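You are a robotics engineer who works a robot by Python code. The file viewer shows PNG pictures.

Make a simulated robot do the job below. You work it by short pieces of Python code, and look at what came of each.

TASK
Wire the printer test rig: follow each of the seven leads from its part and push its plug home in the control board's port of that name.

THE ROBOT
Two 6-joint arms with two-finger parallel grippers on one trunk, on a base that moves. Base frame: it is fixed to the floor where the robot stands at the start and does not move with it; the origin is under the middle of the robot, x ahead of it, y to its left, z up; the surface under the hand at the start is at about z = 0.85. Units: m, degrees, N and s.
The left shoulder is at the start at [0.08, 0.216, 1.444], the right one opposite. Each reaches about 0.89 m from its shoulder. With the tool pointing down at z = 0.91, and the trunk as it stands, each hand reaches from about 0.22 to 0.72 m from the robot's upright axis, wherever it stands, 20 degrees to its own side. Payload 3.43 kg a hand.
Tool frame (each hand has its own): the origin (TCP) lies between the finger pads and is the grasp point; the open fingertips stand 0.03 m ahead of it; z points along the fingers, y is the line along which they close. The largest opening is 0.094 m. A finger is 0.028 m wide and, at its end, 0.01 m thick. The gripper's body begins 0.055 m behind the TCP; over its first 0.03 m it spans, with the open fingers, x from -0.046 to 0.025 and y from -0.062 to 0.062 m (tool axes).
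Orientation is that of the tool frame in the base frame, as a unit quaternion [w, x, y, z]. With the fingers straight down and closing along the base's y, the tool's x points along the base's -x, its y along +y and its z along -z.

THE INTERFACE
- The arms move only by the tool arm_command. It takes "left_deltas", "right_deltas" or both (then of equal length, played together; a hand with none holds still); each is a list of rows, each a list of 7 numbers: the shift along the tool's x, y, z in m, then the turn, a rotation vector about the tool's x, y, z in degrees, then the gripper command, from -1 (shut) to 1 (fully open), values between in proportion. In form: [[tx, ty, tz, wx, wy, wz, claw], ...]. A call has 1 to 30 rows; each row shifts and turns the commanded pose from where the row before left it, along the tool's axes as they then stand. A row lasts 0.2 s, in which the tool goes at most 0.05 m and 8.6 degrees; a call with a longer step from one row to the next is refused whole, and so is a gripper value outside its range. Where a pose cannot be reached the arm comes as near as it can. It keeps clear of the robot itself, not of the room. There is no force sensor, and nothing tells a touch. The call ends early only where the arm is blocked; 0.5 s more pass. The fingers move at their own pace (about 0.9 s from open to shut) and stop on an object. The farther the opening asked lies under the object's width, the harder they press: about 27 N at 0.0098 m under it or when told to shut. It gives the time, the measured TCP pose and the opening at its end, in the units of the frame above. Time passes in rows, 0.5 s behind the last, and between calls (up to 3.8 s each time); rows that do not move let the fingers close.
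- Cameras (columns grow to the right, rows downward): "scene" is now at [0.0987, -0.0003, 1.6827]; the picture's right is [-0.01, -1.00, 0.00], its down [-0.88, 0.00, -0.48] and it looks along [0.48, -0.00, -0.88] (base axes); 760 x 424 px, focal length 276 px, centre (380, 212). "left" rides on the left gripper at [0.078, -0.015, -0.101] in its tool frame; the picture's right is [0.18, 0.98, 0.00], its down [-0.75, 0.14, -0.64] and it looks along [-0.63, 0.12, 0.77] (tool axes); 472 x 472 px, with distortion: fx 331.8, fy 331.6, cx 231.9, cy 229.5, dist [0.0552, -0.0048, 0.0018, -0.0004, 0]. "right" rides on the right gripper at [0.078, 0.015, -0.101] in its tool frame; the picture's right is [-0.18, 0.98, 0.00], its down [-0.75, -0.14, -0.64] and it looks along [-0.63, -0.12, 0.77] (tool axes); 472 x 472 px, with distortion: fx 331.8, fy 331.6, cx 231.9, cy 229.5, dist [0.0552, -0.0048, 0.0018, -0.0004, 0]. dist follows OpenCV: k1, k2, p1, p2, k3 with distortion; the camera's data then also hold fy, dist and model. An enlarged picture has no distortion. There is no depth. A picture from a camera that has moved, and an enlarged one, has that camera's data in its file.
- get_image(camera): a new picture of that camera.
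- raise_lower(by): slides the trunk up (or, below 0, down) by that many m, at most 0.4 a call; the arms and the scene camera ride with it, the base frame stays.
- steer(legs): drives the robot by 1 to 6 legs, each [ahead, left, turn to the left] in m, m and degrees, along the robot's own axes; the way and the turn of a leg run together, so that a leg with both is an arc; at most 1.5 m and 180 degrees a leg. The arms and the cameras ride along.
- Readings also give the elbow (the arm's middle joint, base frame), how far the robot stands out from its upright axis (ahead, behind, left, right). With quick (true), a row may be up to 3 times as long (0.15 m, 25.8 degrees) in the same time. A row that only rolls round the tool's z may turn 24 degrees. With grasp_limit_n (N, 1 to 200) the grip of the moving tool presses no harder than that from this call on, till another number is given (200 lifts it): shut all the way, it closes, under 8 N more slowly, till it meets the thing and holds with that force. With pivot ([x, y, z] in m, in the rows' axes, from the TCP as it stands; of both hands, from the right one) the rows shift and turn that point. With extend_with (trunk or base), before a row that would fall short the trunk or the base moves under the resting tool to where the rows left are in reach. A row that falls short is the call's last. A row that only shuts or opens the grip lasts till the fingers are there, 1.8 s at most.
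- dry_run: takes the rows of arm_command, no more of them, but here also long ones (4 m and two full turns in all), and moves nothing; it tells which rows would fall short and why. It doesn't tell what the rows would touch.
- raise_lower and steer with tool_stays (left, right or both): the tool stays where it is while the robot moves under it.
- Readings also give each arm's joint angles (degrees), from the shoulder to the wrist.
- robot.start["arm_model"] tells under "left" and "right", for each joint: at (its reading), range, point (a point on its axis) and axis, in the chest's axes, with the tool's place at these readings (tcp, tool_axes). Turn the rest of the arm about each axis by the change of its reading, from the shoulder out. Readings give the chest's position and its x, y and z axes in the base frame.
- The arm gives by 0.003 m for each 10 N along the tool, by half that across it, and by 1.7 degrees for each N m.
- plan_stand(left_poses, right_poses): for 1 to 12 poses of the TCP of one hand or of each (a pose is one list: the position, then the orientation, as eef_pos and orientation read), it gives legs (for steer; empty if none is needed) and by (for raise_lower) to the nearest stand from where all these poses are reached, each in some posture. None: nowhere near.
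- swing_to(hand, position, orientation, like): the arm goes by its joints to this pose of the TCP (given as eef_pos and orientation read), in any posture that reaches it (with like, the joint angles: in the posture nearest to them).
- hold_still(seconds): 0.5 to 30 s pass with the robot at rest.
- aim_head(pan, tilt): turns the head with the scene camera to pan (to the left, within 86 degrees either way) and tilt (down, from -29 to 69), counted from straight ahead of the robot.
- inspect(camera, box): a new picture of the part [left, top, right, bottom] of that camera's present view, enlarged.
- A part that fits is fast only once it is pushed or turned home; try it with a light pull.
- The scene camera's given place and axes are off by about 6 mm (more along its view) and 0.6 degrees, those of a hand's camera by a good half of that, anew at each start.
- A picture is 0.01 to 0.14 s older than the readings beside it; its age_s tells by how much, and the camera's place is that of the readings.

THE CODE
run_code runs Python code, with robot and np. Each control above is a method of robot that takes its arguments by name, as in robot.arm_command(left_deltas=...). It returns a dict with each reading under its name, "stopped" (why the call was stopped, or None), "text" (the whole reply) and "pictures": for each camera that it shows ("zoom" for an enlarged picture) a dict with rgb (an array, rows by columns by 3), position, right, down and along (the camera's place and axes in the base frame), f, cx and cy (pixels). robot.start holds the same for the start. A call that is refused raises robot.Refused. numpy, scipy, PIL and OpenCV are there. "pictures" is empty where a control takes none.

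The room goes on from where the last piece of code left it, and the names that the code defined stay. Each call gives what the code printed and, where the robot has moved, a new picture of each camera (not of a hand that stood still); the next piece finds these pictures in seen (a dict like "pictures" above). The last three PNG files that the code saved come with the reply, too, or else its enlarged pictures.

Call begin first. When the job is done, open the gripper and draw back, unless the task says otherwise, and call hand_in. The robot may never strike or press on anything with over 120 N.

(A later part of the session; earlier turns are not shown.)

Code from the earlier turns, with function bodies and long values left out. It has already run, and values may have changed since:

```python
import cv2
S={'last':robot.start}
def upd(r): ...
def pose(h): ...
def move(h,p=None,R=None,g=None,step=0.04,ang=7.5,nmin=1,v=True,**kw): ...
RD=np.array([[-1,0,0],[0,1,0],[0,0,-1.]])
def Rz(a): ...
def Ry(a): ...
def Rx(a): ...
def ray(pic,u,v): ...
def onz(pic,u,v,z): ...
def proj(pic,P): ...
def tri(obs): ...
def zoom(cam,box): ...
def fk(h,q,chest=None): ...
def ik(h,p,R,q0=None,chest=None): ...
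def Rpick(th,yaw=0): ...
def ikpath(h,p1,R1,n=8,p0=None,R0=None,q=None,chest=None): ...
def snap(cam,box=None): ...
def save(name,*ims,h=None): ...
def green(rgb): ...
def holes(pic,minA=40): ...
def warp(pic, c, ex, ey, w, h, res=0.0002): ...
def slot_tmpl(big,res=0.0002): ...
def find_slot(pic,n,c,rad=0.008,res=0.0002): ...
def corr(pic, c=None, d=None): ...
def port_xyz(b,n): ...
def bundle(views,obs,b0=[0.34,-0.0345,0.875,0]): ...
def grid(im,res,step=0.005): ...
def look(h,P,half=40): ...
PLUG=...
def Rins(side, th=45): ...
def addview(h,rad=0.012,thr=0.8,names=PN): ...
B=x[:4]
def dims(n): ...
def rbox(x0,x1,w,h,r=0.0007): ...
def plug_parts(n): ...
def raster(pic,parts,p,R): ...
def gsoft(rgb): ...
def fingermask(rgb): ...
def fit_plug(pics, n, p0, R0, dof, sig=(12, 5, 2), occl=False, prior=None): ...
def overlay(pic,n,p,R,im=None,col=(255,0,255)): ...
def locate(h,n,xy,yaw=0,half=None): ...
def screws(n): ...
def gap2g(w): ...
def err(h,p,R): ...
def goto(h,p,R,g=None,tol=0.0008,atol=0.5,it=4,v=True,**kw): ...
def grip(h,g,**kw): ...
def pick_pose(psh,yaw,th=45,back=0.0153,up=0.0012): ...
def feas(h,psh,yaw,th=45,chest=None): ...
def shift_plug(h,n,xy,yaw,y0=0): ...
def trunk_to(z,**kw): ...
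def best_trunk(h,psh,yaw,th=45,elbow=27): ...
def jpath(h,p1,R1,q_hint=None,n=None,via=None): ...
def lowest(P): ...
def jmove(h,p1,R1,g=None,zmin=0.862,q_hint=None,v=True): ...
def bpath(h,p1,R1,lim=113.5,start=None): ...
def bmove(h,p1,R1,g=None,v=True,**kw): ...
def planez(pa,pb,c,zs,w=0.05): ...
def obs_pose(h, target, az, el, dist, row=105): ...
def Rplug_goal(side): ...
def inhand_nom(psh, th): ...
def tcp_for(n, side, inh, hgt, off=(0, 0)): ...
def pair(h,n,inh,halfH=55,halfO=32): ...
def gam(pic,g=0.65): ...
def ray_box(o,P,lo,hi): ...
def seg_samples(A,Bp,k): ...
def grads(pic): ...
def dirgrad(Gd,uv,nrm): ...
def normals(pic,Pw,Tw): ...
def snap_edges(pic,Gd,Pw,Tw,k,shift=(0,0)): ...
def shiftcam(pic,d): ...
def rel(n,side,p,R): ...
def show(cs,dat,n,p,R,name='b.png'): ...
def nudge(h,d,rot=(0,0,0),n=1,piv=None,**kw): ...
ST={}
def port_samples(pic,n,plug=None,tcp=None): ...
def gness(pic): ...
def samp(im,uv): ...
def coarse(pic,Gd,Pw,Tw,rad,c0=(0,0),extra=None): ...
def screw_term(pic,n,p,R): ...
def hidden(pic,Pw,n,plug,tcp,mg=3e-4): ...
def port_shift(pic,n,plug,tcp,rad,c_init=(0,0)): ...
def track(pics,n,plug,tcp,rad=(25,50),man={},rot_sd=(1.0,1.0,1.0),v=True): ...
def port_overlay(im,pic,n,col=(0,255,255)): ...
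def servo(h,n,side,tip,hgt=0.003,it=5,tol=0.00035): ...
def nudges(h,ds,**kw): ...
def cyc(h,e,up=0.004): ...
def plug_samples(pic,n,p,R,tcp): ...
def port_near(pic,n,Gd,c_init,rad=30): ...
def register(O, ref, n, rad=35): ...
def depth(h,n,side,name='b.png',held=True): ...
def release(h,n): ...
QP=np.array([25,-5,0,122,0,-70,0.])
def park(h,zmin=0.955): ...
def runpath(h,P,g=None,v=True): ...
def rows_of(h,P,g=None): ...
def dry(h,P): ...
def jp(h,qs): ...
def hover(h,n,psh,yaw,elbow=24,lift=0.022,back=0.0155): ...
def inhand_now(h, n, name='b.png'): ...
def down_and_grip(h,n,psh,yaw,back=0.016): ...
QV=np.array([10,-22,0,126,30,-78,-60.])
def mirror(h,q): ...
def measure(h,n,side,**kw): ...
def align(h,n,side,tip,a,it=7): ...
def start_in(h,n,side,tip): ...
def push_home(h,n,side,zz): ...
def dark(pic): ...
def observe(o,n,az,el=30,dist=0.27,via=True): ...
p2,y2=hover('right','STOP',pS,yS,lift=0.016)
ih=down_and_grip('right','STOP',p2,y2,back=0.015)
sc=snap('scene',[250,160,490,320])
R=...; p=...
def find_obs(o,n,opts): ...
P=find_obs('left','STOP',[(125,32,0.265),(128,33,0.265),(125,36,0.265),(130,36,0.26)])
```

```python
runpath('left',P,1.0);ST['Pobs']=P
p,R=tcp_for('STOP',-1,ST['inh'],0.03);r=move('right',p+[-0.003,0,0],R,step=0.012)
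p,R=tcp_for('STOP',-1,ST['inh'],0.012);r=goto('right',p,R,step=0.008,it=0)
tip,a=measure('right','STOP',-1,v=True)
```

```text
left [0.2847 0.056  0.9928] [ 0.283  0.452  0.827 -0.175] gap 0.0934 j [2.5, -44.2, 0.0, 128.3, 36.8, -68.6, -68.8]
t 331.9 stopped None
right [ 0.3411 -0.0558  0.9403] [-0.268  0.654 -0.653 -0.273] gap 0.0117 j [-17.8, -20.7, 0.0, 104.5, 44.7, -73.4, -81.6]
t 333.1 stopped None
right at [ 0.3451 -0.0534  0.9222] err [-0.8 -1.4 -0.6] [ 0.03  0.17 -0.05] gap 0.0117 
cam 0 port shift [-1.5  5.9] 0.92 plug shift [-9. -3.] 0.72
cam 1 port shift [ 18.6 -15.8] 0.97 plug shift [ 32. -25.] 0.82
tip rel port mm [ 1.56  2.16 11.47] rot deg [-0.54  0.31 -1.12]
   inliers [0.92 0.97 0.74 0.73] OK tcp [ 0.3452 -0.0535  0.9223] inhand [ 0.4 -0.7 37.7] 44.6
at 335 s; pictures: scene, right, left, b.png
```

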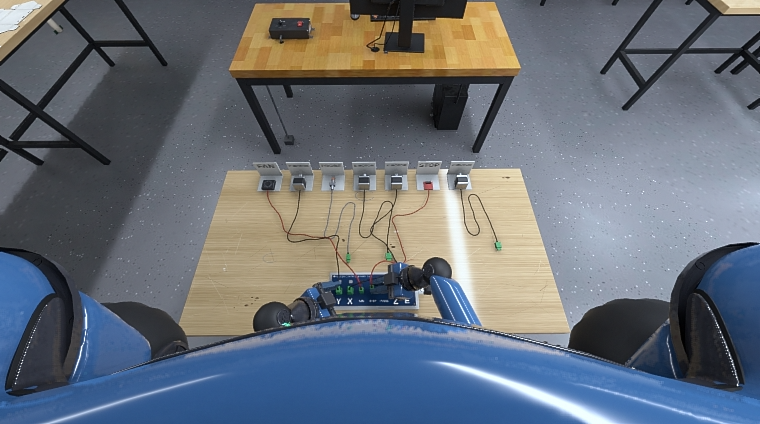

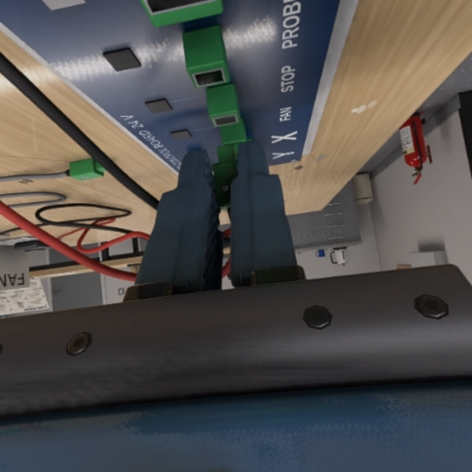

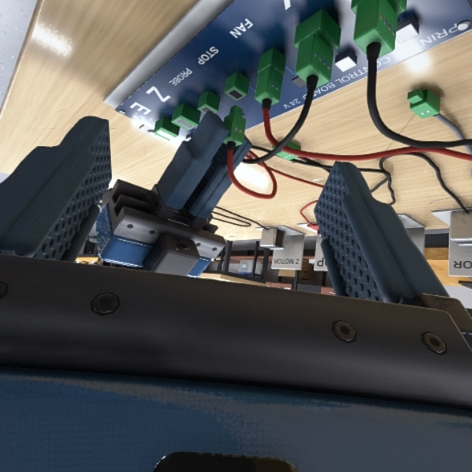

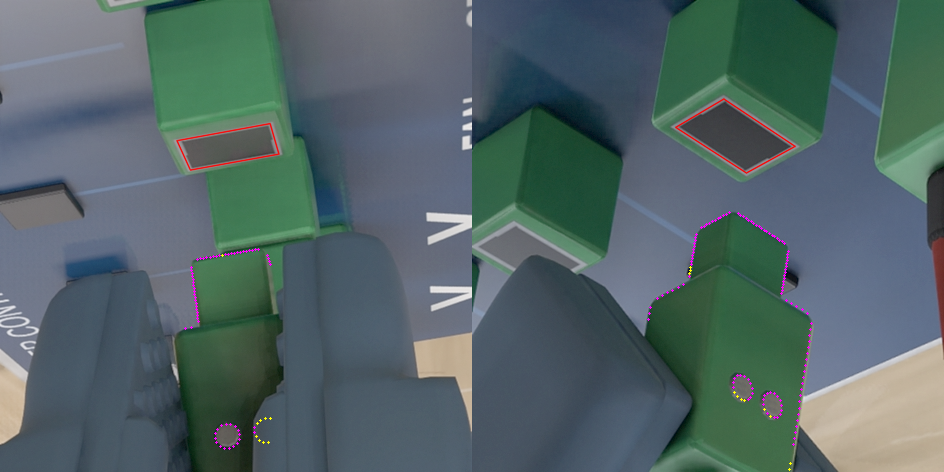

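```python
ST['inh']=inhand_nom([0.0004,0,0.037],45)
tip=align('right','STOP',-1,tip,a)
zz=start_in('right','STOP',-1,tip)
if zz<0.0066: print(push_home('right','STOP',-1,zz))
```

```text
tip rel port mm [-1.32  0.21  5.86] rot deg [-0.7  -0.09 -0.83]
   inliers [0.88 0.98 0.66 0.78] OK tcp [ 0.3425 -0.0548  0.9164] inhand [ 0.6 -0.5 37. ] 44.4
tip rel port mm [1.2  0.39 2.62] rot deg [-0.68  0.23 -1.56]
   inliers [0.92 0.97 0.69 0.81] OK tcp [ 0.3452 -0.0554  0.9128] inhand [-0.1 -0.4 37.3] 44.4
tip rel port mm [-0.73  0.68  3.14] rot deg [-0.37  0.43 -0.3 ]
   inliers [0.92 0.98 0.61 0.73] OK tcp [ 0.3444 -0.0536  0.9125] inhand [ 0.4  0.7 35.6] 44.7
tip rel port mm [-0.04 -0.09  0.52] rot deg [-0.26  0.5  -1.02]
   inliers [0.87 0.95 0.69 0.8 ] OK tcp [ 0.3445 -0.0559  0.9103] inhand [-0.2  0.  37. ] 44.5
STOP: shoulder above port 6.0 mm, score 0.89 shift [0. 0.] port [ 19.5 -16.7] 0.91 tcp [ 0.3427 -0.0563  0.9089] gap 0.0117
STOP: shoulder above port 5.0 mm, score 0.91 shift [-1.  0.] port [-1.2  7.1] 0.88 tcp [ 0.3439 -0.0546  0.9075] gap 0.0117
STOP: shoulder above port 1.0 mm, score 0.90 shift [ 0. -1.] port [-1.4  8.3] 0.83 tcp [ 0.3435 -0.0556  0.9031] gap 0.0117
STOP: shoulder above port 0.4 mm, score 0.89 shift [ 0. -1.] port [-2.5  8. ] 0.81 tcp [ 0.3442 -0.0552  0.9019] gap 0.0117
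STOP: shoulder above port -0.4 mm, score 0.89 shift [-1.  0.] port [-2.3  6.9] 0.69 tcp [ 0.3446 -0.0549  0.9023] gap 0.0117
overdrive 4.4
STOP: shoulder above port -0.4 mm, score 0.89 shift [0. 0.] port [-2.2 -6.5] 0.70 tcp [ 0.3446 -0.0551  0.9021] gap 0.0117
STOP: shoulder above port -0.2 mm, score 0.89 shift [1. 0.] port [12.9 -3.5] 0.71 tcp [ 0.3447 -0.0545  0.9028] gap 0.0117
(np.float64(-0.0004000000000000001), np.float64(-0.0002000000000000001))
at 351 s; pictures: scene, right, a.png, b.png
```

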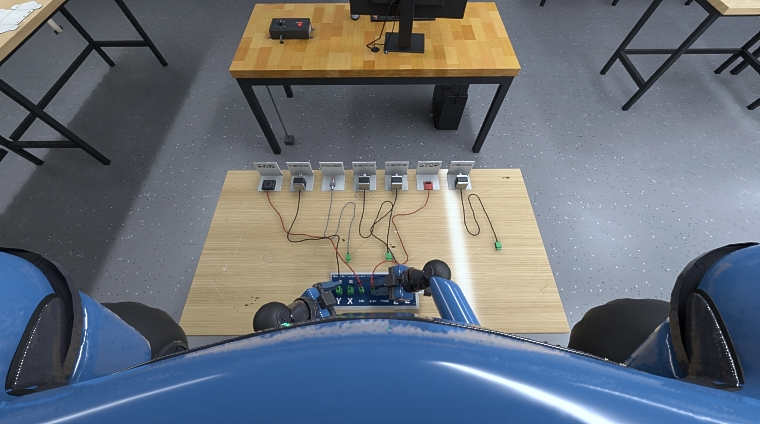

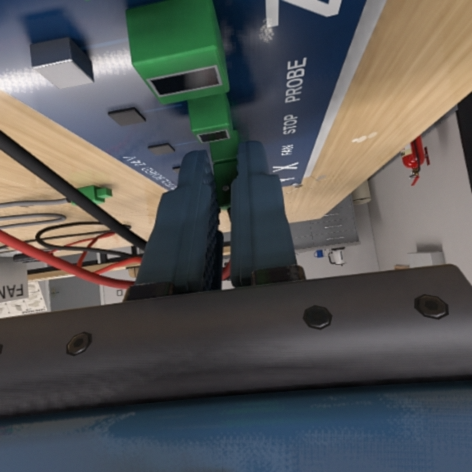

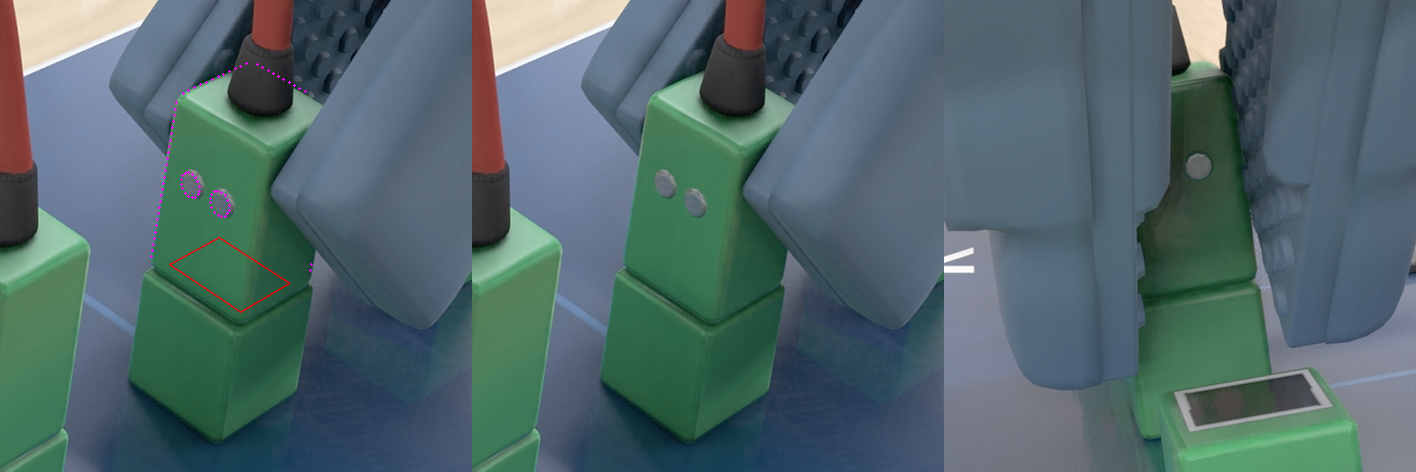

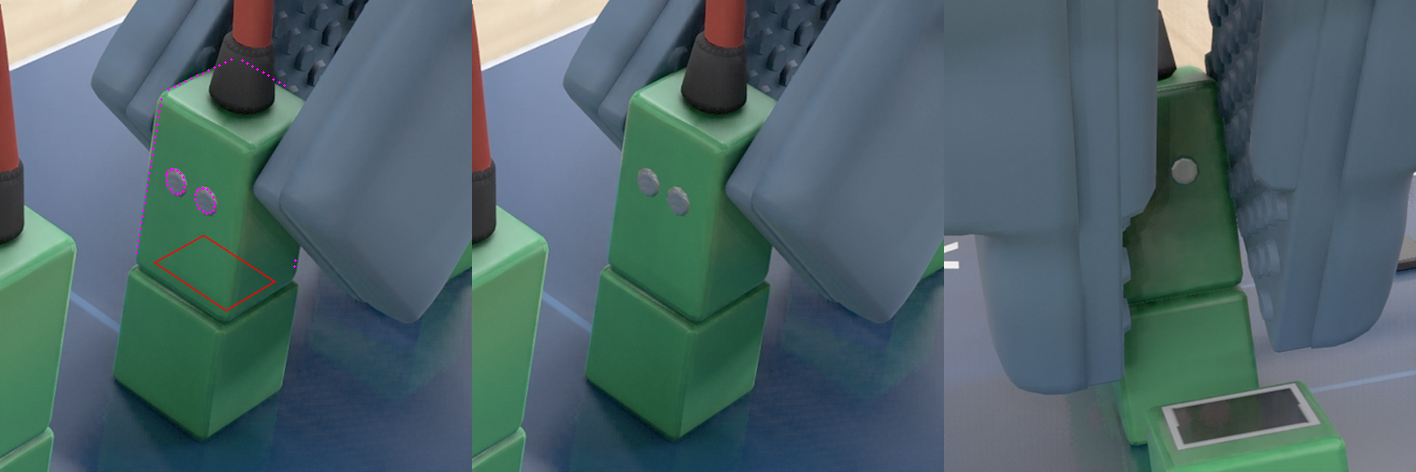

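```python
release('right','STOP')
zz=depth('right','STOP',-1,'a.png',held=False)
def leave(o):
    q=np.array(S['last'][o+'_joint angles'],float)
    P=jp(o,[[min(q[0],0)-3,-22,0,127,q[4],-80,q[6]],[20,-15,0,124,15,-76,-35],QP+[10,0,0,0,0,0,0]])
    runpath(o,P,1.0)
r=move('right',pose('right')[0]+[0.0,-0.04,0.06],step=0.015)
leave('left')
r=bmove('right',[0.44,-0.26,1.04],Rz(50)@Ry(-20)@RD)
sc=snap('scene',[270,160,510,320]);save('b.png',sc)
```

```text
gap 0.0258 None
STOP: shoulder above port -0.6 mm, score 0.90 shift [1. 1.] port [13.1 -4.7] 0.75 tcp [ 0.3461 -0.109   0.9532] gap 0.0258
right [ 0.3451 -0.1484  1.0121] [ 0.272 -0.652  0.653  0.273] gap 0.0258 j [7.4, -23.0, 0.0, 119.0, 45.6, -99.5, -90.8]
t 356.7 stopped None
left [0.5102 0.4213 1.116 ] [ 0.382 -0.275  0.875  0.118] gap 0.0934 j [34.6, -5.0, 0.0, 122.2, 0.0, -70.0, 0.2]
t 361.7 stopped None
bulge 0 low 0.981 [  10.1  -12.6    0.   124.7   17.6 -101.2  -55. ]
right [ 0.442  -0.259   1.0405] [ 0.156 -0.419  0.892  0.07 ] gap 0.0258 j [9.6, -12.4, 0.0, 124.8, 17.1, -101.5, -54.9]
t 364.3 stopped None
at 364 s; pictures: scene, right, left, a.png, b.png
```

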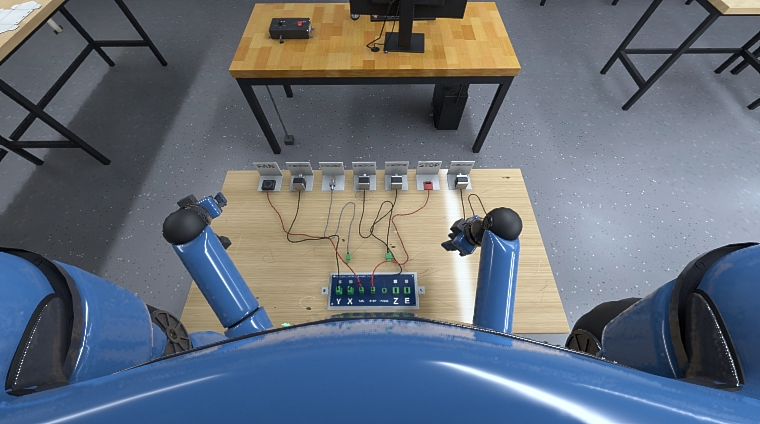

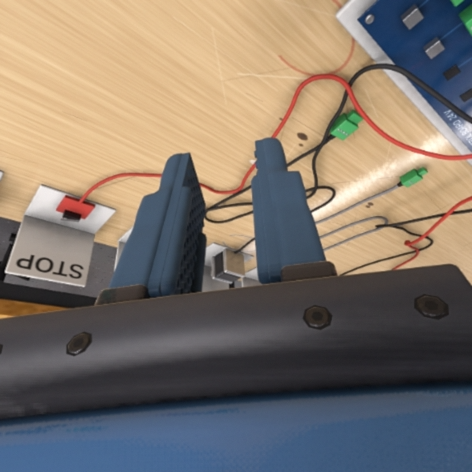

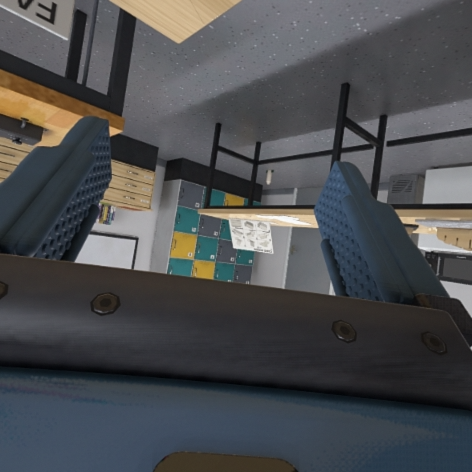

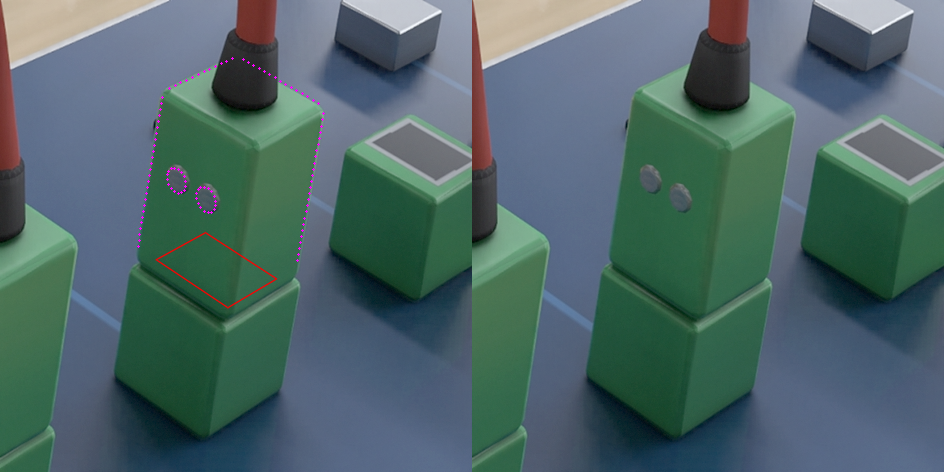

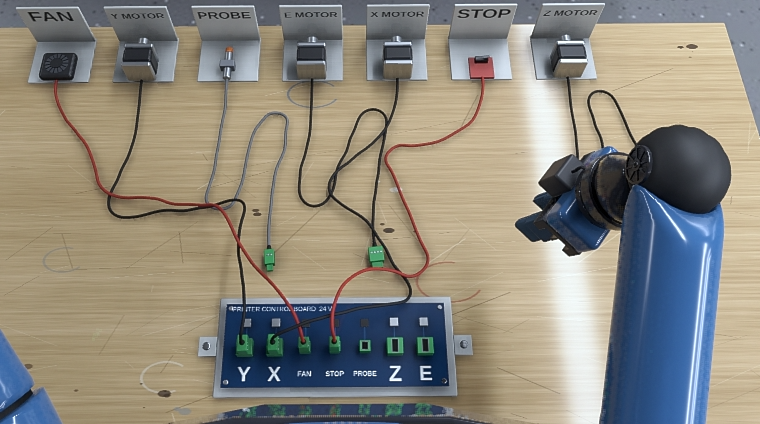

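```python
r=bmove('right',[0.50,-0.1,1.05],RD,gap2g(0.034))
r=bmove('right',[0.51,0.055,1.03],RD);upd(robot.hold_still(seconds=0.5))
pP,RP,yP,z=locate('right','PROBE',PLUG['PROBE'],0);c1=corr(snap('right'))
print(best_trunk('right',pP,yP,elbow=24),feas('right',pP,yP))
save('a.png',overlay(z,'PROBE',pP,RP))
```

```text
bulge 0 low 1.007 [ -24.5    9.7    0.   104.5    0.  -114.2   24.5]
right [ 0.4991 -0.0994  1.0533] [-0.001  0.001  1.     0.   ] gap 0.0339 j [-24.7, 9.8, 0.0, 105.0, 0.1, -115.0, 24.9]
t 367.1 stopped None
bulge 0.01 low 1.0 [ -40.6   23.5    0.    80.9    0.  -104.4   40.6]
right [0.5083 0.0548 1.0283] [ 0.001 -0.001  1.     0.003] gap 0.0339 j [-40.8, 23.0, 0.0, 81.6, 0.1, -104.4, 40.6]
t 369.1 stopped None
PROBE shoulder [0.453  0.0546 0.856 ] yaw 6.6 cost 225.7
(np.float64(1.356), array([ -34.9,   50.4,    0. ,   22.9,   21.4, -113.2,   29.6])) [(1.36, 18, -110)]
at 370 s; pictures: scene, right, a.png
```

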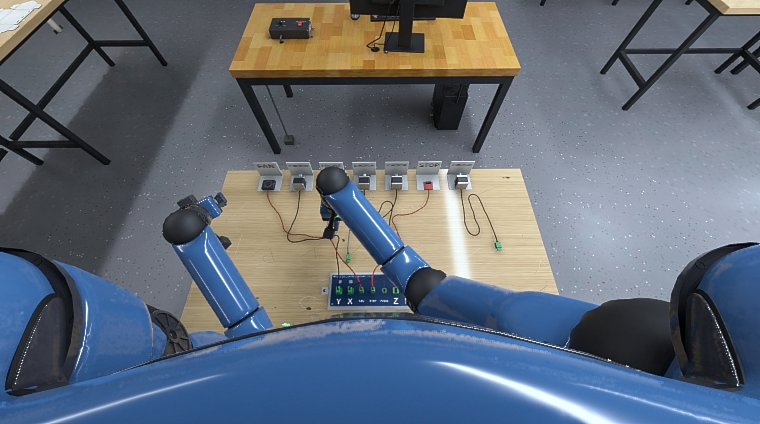

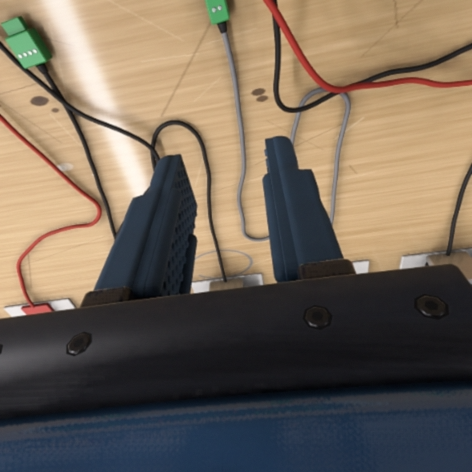

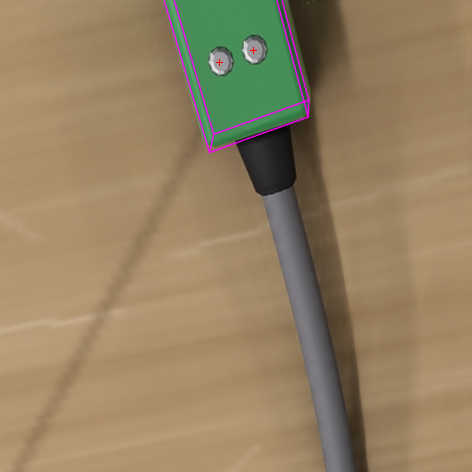

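```python
r=upd(robot.steer(legs=[[0,0.05,0]]));print(r['robot x, y, heading'],r['chest position'],r['stopped'])
print(best_trunk('right',pP,yP,elbow=25))
cz,q=best_trunk('right',pP,yP,elbow=25);ST['cz']=cz
lift=S['last']['chest position'][2]-cz
p,R=pick_pose(pP,yP,back=0.015)
r=bmove('right',p+[0,0,lift],R,lim=114)
trunk_to(cz+0.05)
upd(robot.hold_still(seconds=0.5))
p2,R2,y2,z=locate('right','PROBE',(pP+Rz(yP)@[0.007,0,0])[:2],yP);save('a.png',overlay(gam(z),'PROBE',p2,R2))
```

```text
[0.0543, -0.0012, -0.1] [0.0556, 0.0038, 1.5085] None
(np.float64(1.4040000000000001), array([ -30.4,   44.6,    0. ,   25. ,   17.8, -111.2,   23.9]))
bulge 0.01 low 0.956 [ -30.5   44.9    0.    24.6   18.1 -110.8   23.9]
right [0.4797 0.0551 0.9864] [-0.381 -0.053  0.923 -0.021] gap 0.0339 j [-30.7, 45.5, 0.0, 23.5, 18.0, -110.2, 24.0]
t 374.2 stopped None
chest [0.0544, -0.0028, 1.4557] None
PROBE shoulder [0.4511 0.0546 0.856 ] yaw 5.2 cost 373.4
at 376 s; pictures: scene, right, left, a.png
```

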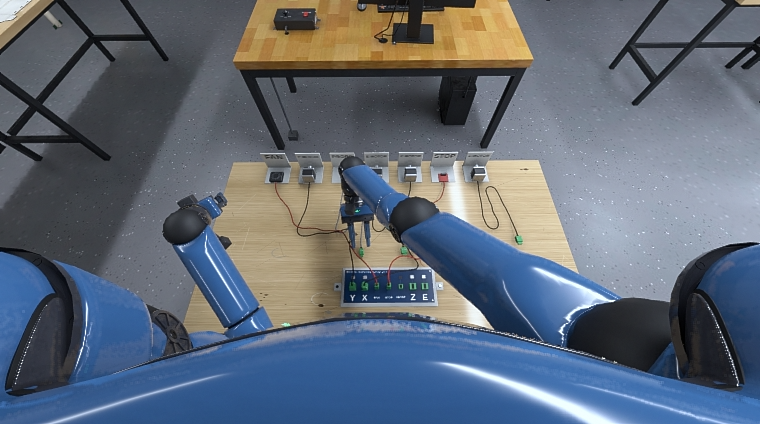

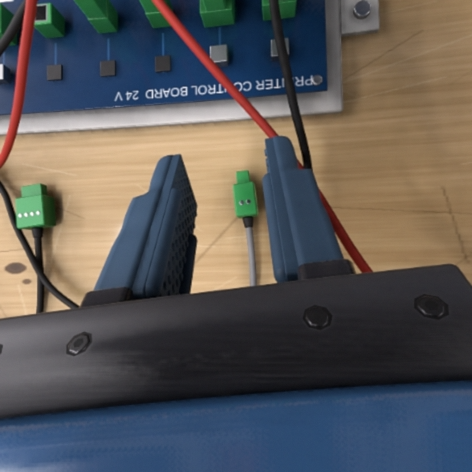

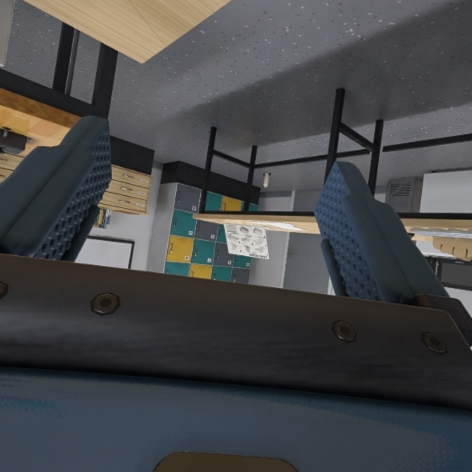

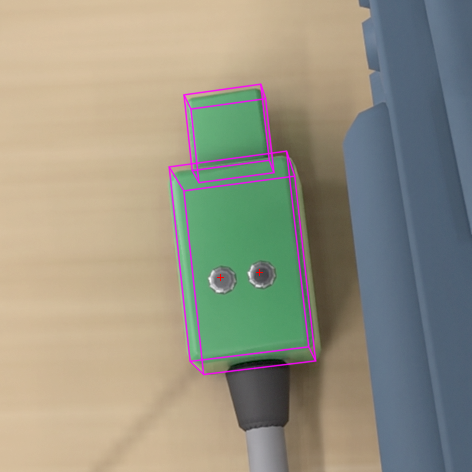

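```python
c2=corr(snap('right'));sc=snap('scene',[300,200,440,310])
def redness(pic):
    f=cv2.GaussianBlur(pic['rgb'].astype(np.float32),(0,0),1.0);return (f[...,0]-f[...,1])/(f[...,0]+20)
r1=redness(c1)
for u,v in [(215,70),(240,98),(265,126),(335,222),(355,255)]:
    zs=np.arange(0.852,0.96,0.001);P=np.array([onz(c2,u,v,z) for z in zs]);uv=proj(c1,P);s=samp(r1,uv[None])[0]
    print((u,v),P[s.argmax()].round(3),round(float(s.max()),2),onz(c2,u,v,0.90).round(3))
r=grip('right',gap2g(0.022));save('a.png',sc)
```

```text
(215, 70) [0.375 0.037 0.852] 0.0 [0.403 0.046 0.9  ]
(240, 98) [0.395 0.053 0.852] 0.0 [0.418 0.058 0.9  ]
(265, 126) [0.455 0.071 0.956] 0.15 [0.433 0.07  0.9  ]
(335, 222) [0.482 0.098 0.916] 0.57 [0.48 0.1  0.9 ]
(355, 255) [0.495 0.105 0.916] 0.58 [0.495 0.108 0.9  ]
gap 0.0218 None
at 377 s; pictures: scene, right, a.png
```

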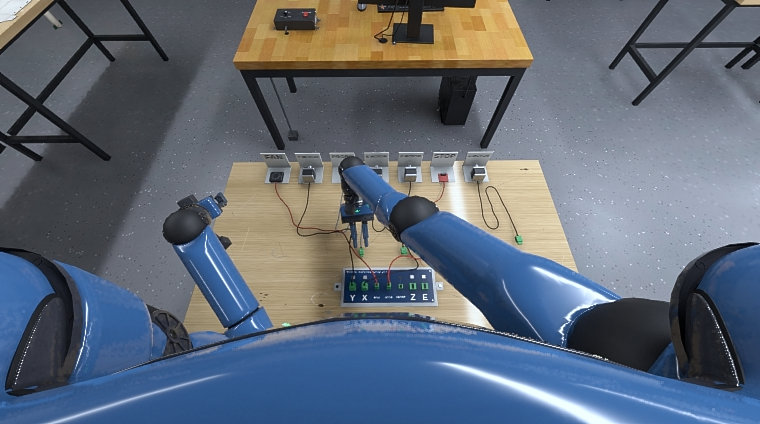

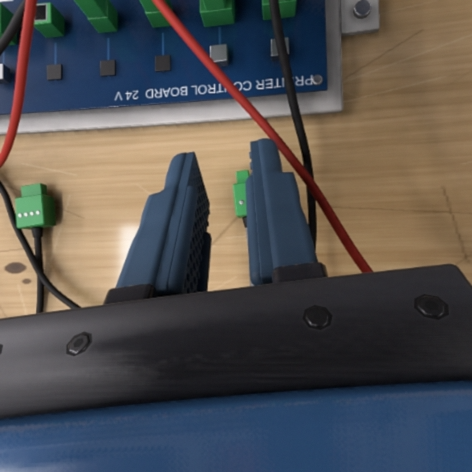

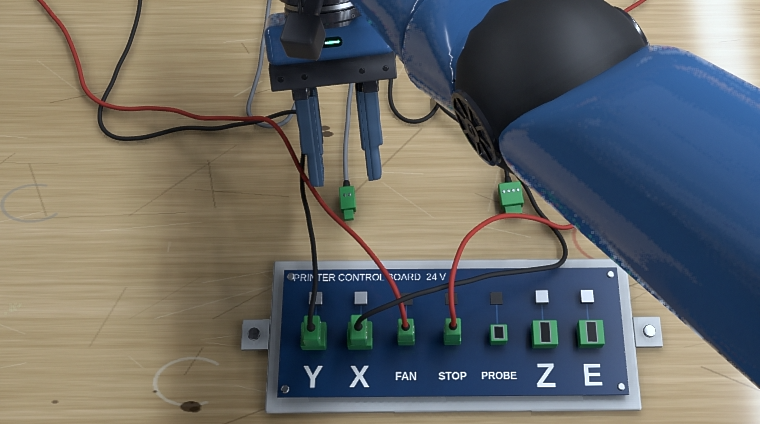

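```python
p,R=pick_pose(p2,y2,back=0.015);dz=pose('right')[0][2]-p[2]
goto('right',p+[0,0,dz],R,it=1,v=False)
trunk_to(S['last']['chest position'][2]-0.03)
k=snap('right');save('a.png',k)
ih=down_and_grip('right','PROBE',p2,y2,back=0.015)
```

```text
right at [0.4776 0.0569 0.9337] err [-0.3  0.1  0.1] [-0.18  0.13 -0.28] gap 0.0218 
chest [0.055, -0.0034, 1.4261] None
right at [0.4774 0.057  0.9039] err [-0.1  0.   0. ] [-0.11  0.03  0.19] gap 0.0218 
chest [0.057, -0.002, 1.4076] None
right at [0.4759 0.0564 0.8832] err [ 1.4  0.6 -0.9] [-0.1  -0.08  0.19] gap 0.0218 
gap 0.0122 None
in hand [-1.5  1.1 37.2] score 0.65 tcp [0.4764 0.0566 0.8834]
at 383 s; pictures: scene, right, left, a.png, b.png
```

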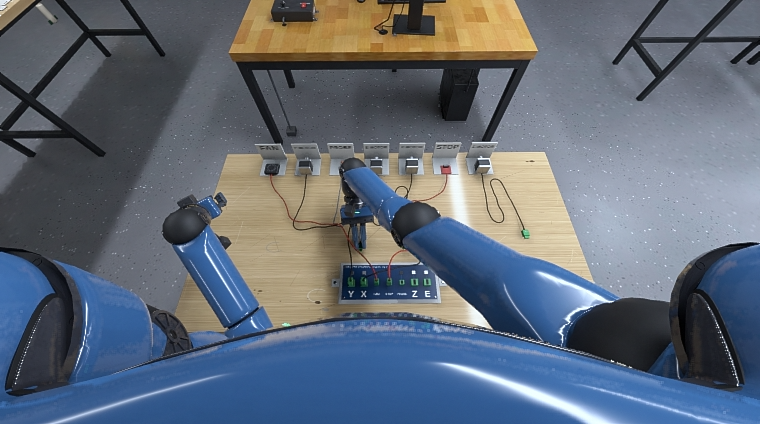

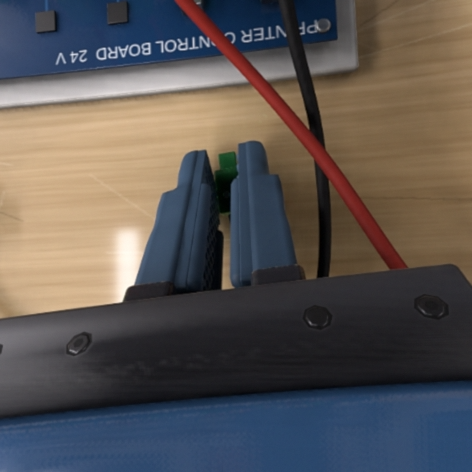

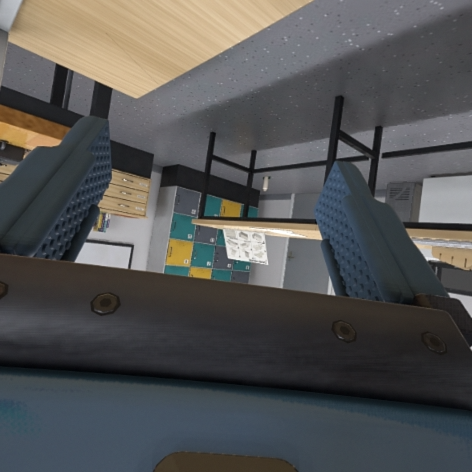

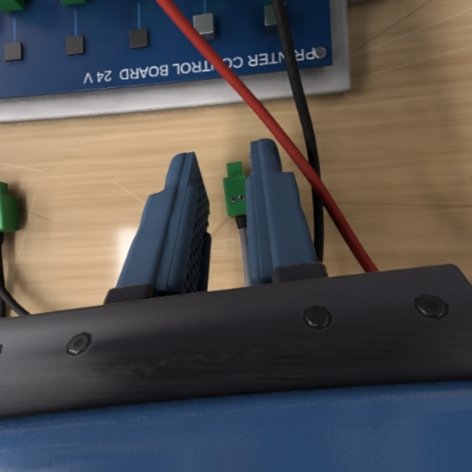

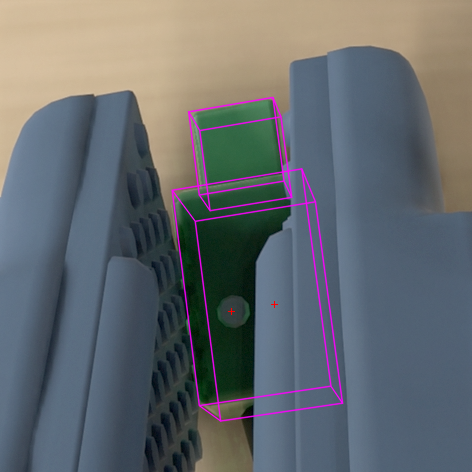

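```python
ST['inh']=inhand_nom(ih,45);ST['inh'][0][1]=0.0
trunk_to(S['last']['chest position'][2]+0.01)
r=move('right',pose('right')[0]+[0.008,-0.022,0.0],step=0.008)
trunk_to(1.508)
qm,e=ik('right',np.array([0.49,-0.03,1.03]),Rz(30)@Rpick(-5));print(qm,e)
P=jp('right',[qm]);print(lowest(P).round(3),[a[0].round(2).tolist() for a in P]);print(dry('right',P))
```

```text
chest [0.0547, -0.0016, 1.4171] None
right [0.4824 0.0337 0.8947] [-0.383 -0.041  0.923 -0.016] gap 0.0122 j [-28.4, 41.7, 0.0, 30.4, 17.9, -113.7, 24.3]
t 385.2 stopped None
chest [0.0554, -0.0024, 1.5071] None
[ -27.8    6.1    0.   105.7    0.2 -106.8   -2.1] 0.0
[0.955 0.947 0.942 0.938 0.936 0.935 0.937 0.941 0.946 0.954 0.963 0.974
 0.986 0.999] [[0.48, 0.04, 0.99], [0.49, 0.03, 0.98], [0.49, 0.03, 0.98], [0.5, 0.03, 0.97], [0.5, 0.02, 0.97], [0.5, 0.02, 0.97], [0.5, 0.02, 0.97], [0.5, 0.01, 0.98], [0.5, 0.0, 0.98], [0.5, -0.0, 0.99], [0.5, -0.01, 1.0], [0.5, -0.01, 1.01], [0.49, -0.02, 1.02], [0.49, -0.03, 1.03]]
every row is in reach
at 387 s; pictures: scene, right, left
```

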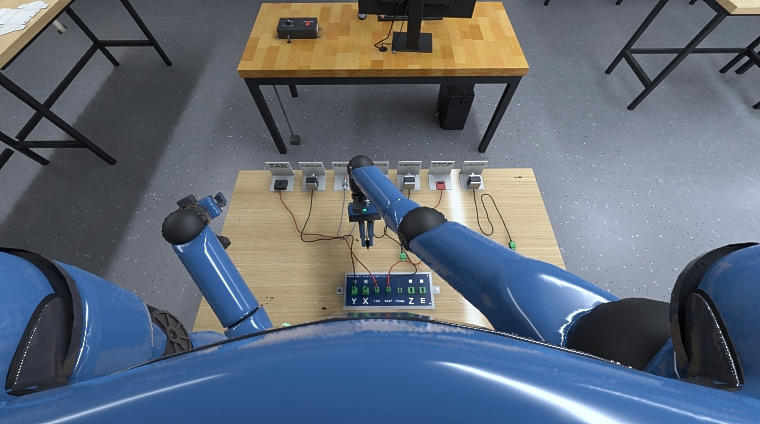

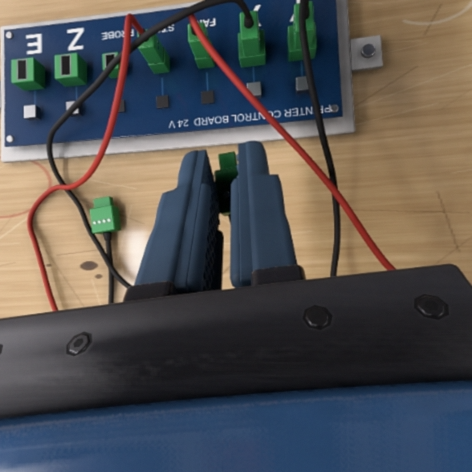

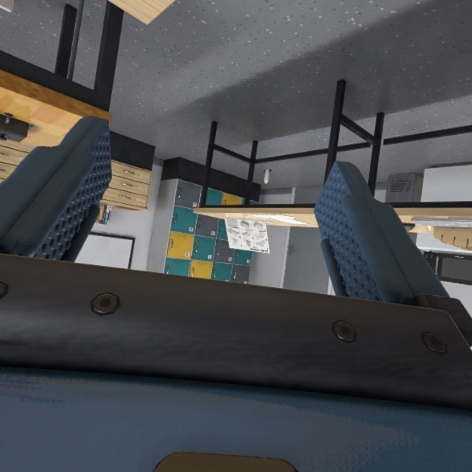

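```python
runpath('right',P)
p,R=tcp_for('PROBE',-1,ST['inh'],0.10)
r=bmove('right',p+[-0.003,-0.015,0],R)
p,R=tcp_for('PROBE',-1,ST['inh'],0.04);r=move('right',p+[-0.003,-0.005,0],R,step=0.012)
sc=snap('scene',[270,160,510,320]);save('a.png',sc)
runpath('left',jp('left',[[20,-15,0,124,15,-76,-35]]))
P=find_obs('left','PROBE',[(125,32,0.27),(122,32,0.27),(128,33,0.265)])
print([a[0].round(2).tolist() for a in P],lowest(P).round(3))
```

```text
right [ 0.4882 -0.0318  1.0289] [ 0.042 -0.259  0.965  0.009] gap 0.0122 j [-27.9, 5.9, 0.0, 105.7, 0.0, -106.6, -2.2]
t 390.0 stopped None
bulge 0 low 0.978 [   9.4  -23.4    0.   119.    45.2 -100.7  -92.8]
right [ 0.343  -0.1064  1.0104] [ 0.276 -0.652  0.652  0.272] gap 0.0122 j [9.1, -23.3, 0.0, 119.0, 45.7, -100.4, -92.5]
t 393.6 stopped None
right [ 0.3423 -0.0965  0.9495] [-0.266  0.658 -0.651 -0.269] gap 0.0122 j [6.1, -22.4, 0.0, 107.8, 44.2, -91.4, -98.0]
t 395.3 stopped None
left [0.4928 0.2899 1.0515] [0.311 0.132 0.941 0.016] gap 0.0934 j [20.7, -15.1, 0.0, 124.5, 15.3, -76.4, -35.7]
t 397.8 stopped None
125 32 0.27 [0.284 0.023 0.997] [-42.5 -39.3   0.  127.6  14.1 -51.5 -19.8] 0.965 every row is in reach 17
[[0.49, 0.29, 1.05], [0.49, 0.25, 1.05], [0.49, 0.21, 1.05], [0.48, 0.18, 1.04], [0.47, 0.14, 1.04], [0.46, 0.11, 1.04], [0.44, 0.08, 1.04], [0.42, 0.05, 1.03], [0.39, 0.02, 1.03], [0.37, -0.0, 1.03], [0.34, -0.02, 1.03], [0.31, -0.04, 1.02], [0.31, -0.03, 1.02], [0.3, -0.01, 1.01], [0.3, -0.0, 1.0], [0.29, 0.01, 1.0], [0.28, 0.02, 1.0]] [1.016 1.014 1.011 1.009 1.007 1.005 1.003 1.    0.997 0.994 0.991 0.989
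 0.981 0.975 0.97  0.966 0.965]
at 398 s; pictures: scene, right, left, a.png
```

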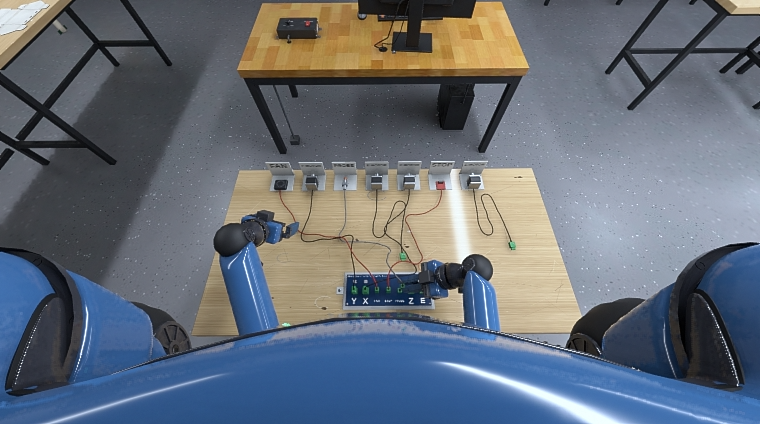

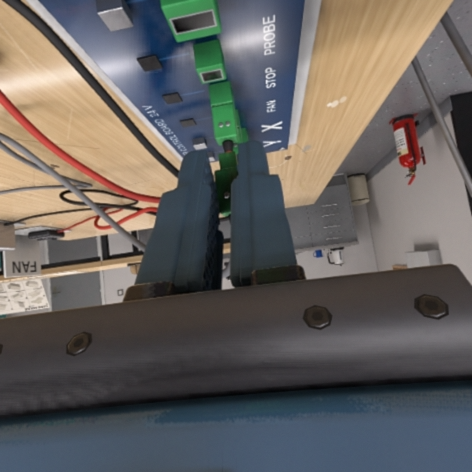

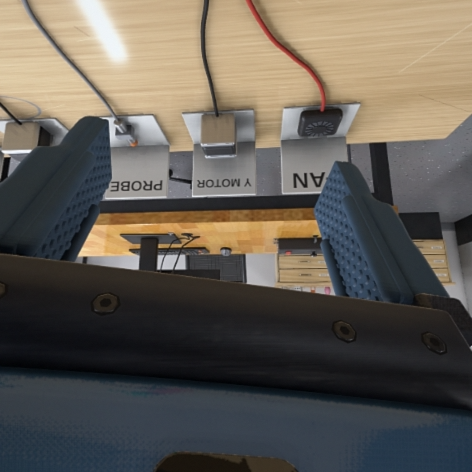

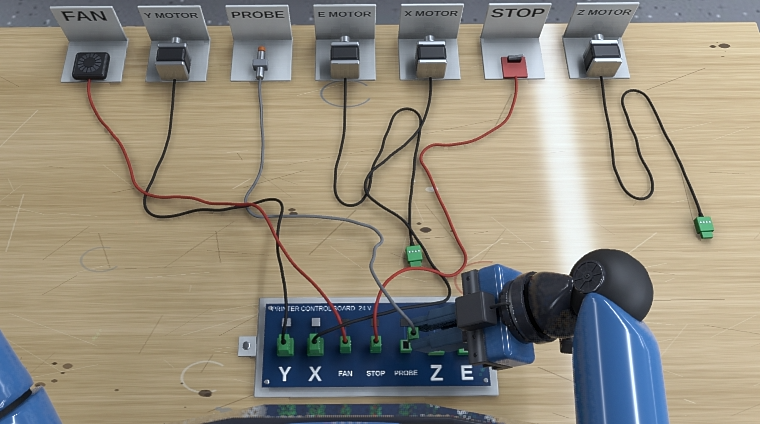

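```python
def go_obs(o,n,az=125,el=32,dist=0.27):
    sg=1 if o=='left' else -1
    p,R=obs_pose(o,port_xyz(B,n)+[0,0,0.012],sg*az,el,dist);q,e=ik(o,p,R,QV);assert e<0.0005
    q0=np.array(S['last'][o+'_joint angles'],float);qv=(q0+q)/2;qv[3]=max(qv[3],128)
    P=jp(o,[qv,q]);tx=dry(o,P);print(q,tx[:120]);print([a[0].round(2).tolist() for a in P],lowest(P).round(3))
    assert 'every row' in tx and lowest(P).min()>0.958
    runpath(o,P,1.0);ST['back']=[qv,q0]
go_obs('left','PROBE')
p,R=tcp_for('PROBE',-1,ST['inh'],0.012);r=goto('right',p,R,step=0.008,it=0)
tip,a=measure('right','PROBE',-1,v=True)
```

```text
[-42.5 -39.3   0.  127.6  14.1 -51.5 -19.8] every row is in reach
[[0.49, 0.29, 1.05], [0.49, 0.26, 1.05], [0.48, 0.22, 1.04], [0.47, 0.19, 1.04], [0.46, 0.16, 1.04], [0.45, 0.13, 1.04], [0.43, 0.11, 1.03], [0.41, 0.09, 1.03], [0.38, 0.07, 1.02], [0.36, 0.05, 1.01], [0.34, 0.04, 1.01], [0.31, 0.03, 1.0], [0.28, 0.02, 1.0]] [1.016 1.012 1.009 1.006 1.003 1.001 1.    0.993 0.987 0.981 0.976 0.97
 0.965]
left [0.2875 0.021  0.9984] [ 0.285  0.45   0.828 -0.176] gap 0.0934 j [-42.1, -39.0, 0.0, 127.4, 14.5, -51.5, -20.2]
t 400.8 stopped None
right at [ 0.344  -0.0944  0.9195] err [0.4 1.6 1.6] [-0.08 -0.    0.14] gap 0.0122 
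cam 0 port shift [6.5 7.4] 0.92 plug shift [ 5. 27.] 0.67
cam 1 port shift [  9.5 -17. ] 0.98 plug shift [10.  0.] 0.87
tip rel port mm [-0.21 -1.21 12.55] rot deg [ 0.21  0.27 -0.45]
   inliers [0.92 0.98 0.77 0.7 ] OK tcp [ 0.3439 -0.0944  0.9197] inhand [-3.1 -0.3 36.1] 45.1
at 403 s; pictures: scene, right, left, b.png
```

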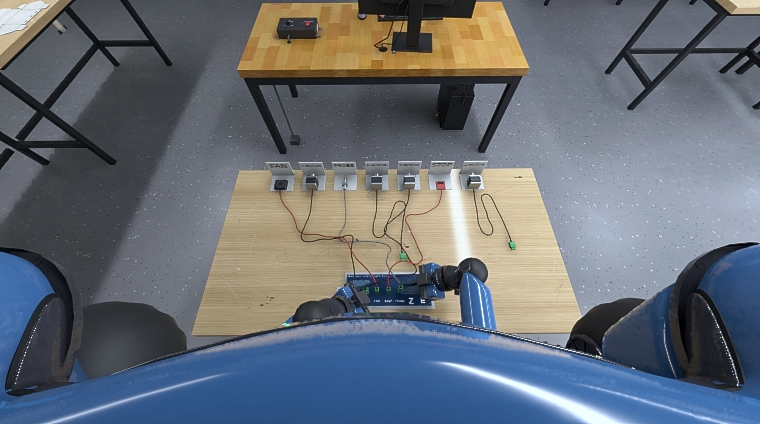

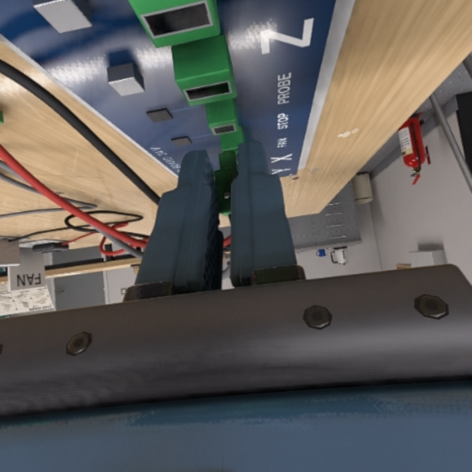

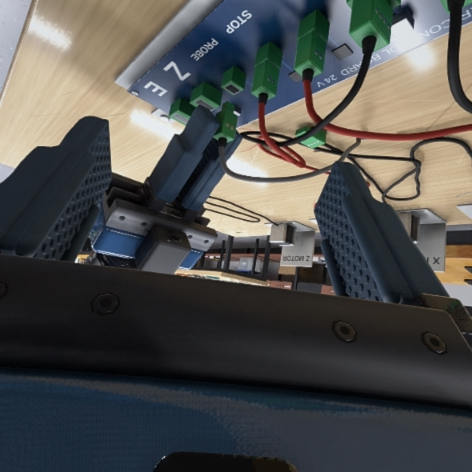

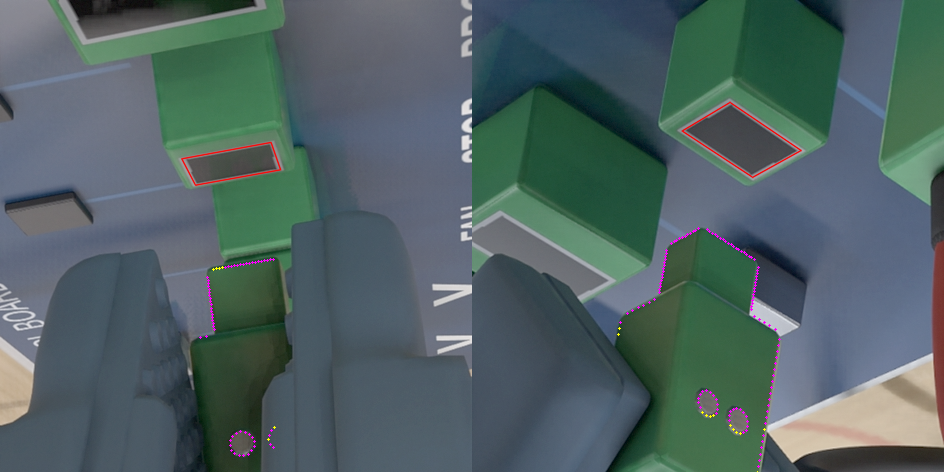

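```python
def push_home(h,n,side,zz):
    assert zz<0.007
    cmd=0;z0=zz
    for i in range(5):
        d=min(0.004,max(zz+0.0008,0.0015));nudge(h,[0,0,-d],n=3);cmd+=d
        zz=depth(h,n,side,'a.png')
        if zz<0.0001: break
        assert cmd-(z0-zz)<0.006,'stuck'
    assert zz<0.0001,'not home'
    over=cmd-(z0-zz);print('overdrive',round(over*1000,1))
    nudge(h,[0,0,-0.0015],n=2);z1=depth(h,n,side,'a.png')
    nudge(h,[0,0,0.0015+float(np.clip(over,0,0.0035))+0.0015],n=3);z2=depth(h,n,side,'b.png')
    nudge(h,[0,0,-0.0025],n=2)
    return z1,z2
ST['inh']=inhand_nom([-0.0025,0,0.0365],45)
tip=align('right','PROBE',-1,tip,a)
zz=start_in('right','PROBE',-1,tip)
if zz<0.0066: print(push_home('right','PROBE',-1,zz))
```

```text
tip rel port mm [-0.53  0.49  5.04] rot deg [-0.26  0.14 -1.05]
   inliers [0.83 0.97 0.81 0.81] OK tcp [ 0.3439 -0.0917  0.9135] inhand [-1.5  0.1 36.3] 44.7
tip rel port mm [ 0.05 -0.26  1.77] rot deg [ 0.21  0.6  -0.71]
   inliers [0.83 0.95 0.71 0.79] OK tcp [ 0.3454 -0.0935  0.9097] inhand [-2.6  0.9 36.7] 45.1
PROBE: shoulder above port 6.6 mm, score 0.89 shift [-1.  0.] port [  9.6 -16.4] 0.87 tcp [ 0.3453 -0.0933  0.9065] gap 0.0122
PROBE: shoulder above port 4.0 mm, score 0.88 shift [0. 0.] port [-0.4  2.4] 0.86 tcp [ 0.3443 -0.0936  0.9039] gap 0.0122
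PROBE: shoulder above port -0.2 mm, score 0.91 shift [0. 0.] port [0.9 1.4] 0.68 tcp [ 0.3441 -0.0926  0.8998] gap 0.0122
overdrive 1.2
PROBE: shoulder above port -0.4 mm, score 0.90 shift [0. 0.] port [-0.2  1.2] 0.69 tcp [ 0.344  -0.0926  0.8997] gap 0.0122
PROBE: shoulder above port -0.6 mm, score 0.89 shift [1. 0.] port [ -1.4 -17.5] 0.66 tcp [ 0.3441 -0.0922  0.9001] gap 0.0122
(np.float64(-0.0004000000000000001), np.float64(-0.0006000000000000001))
at 413 s; pictures: scene, right, a.png, b.png
```

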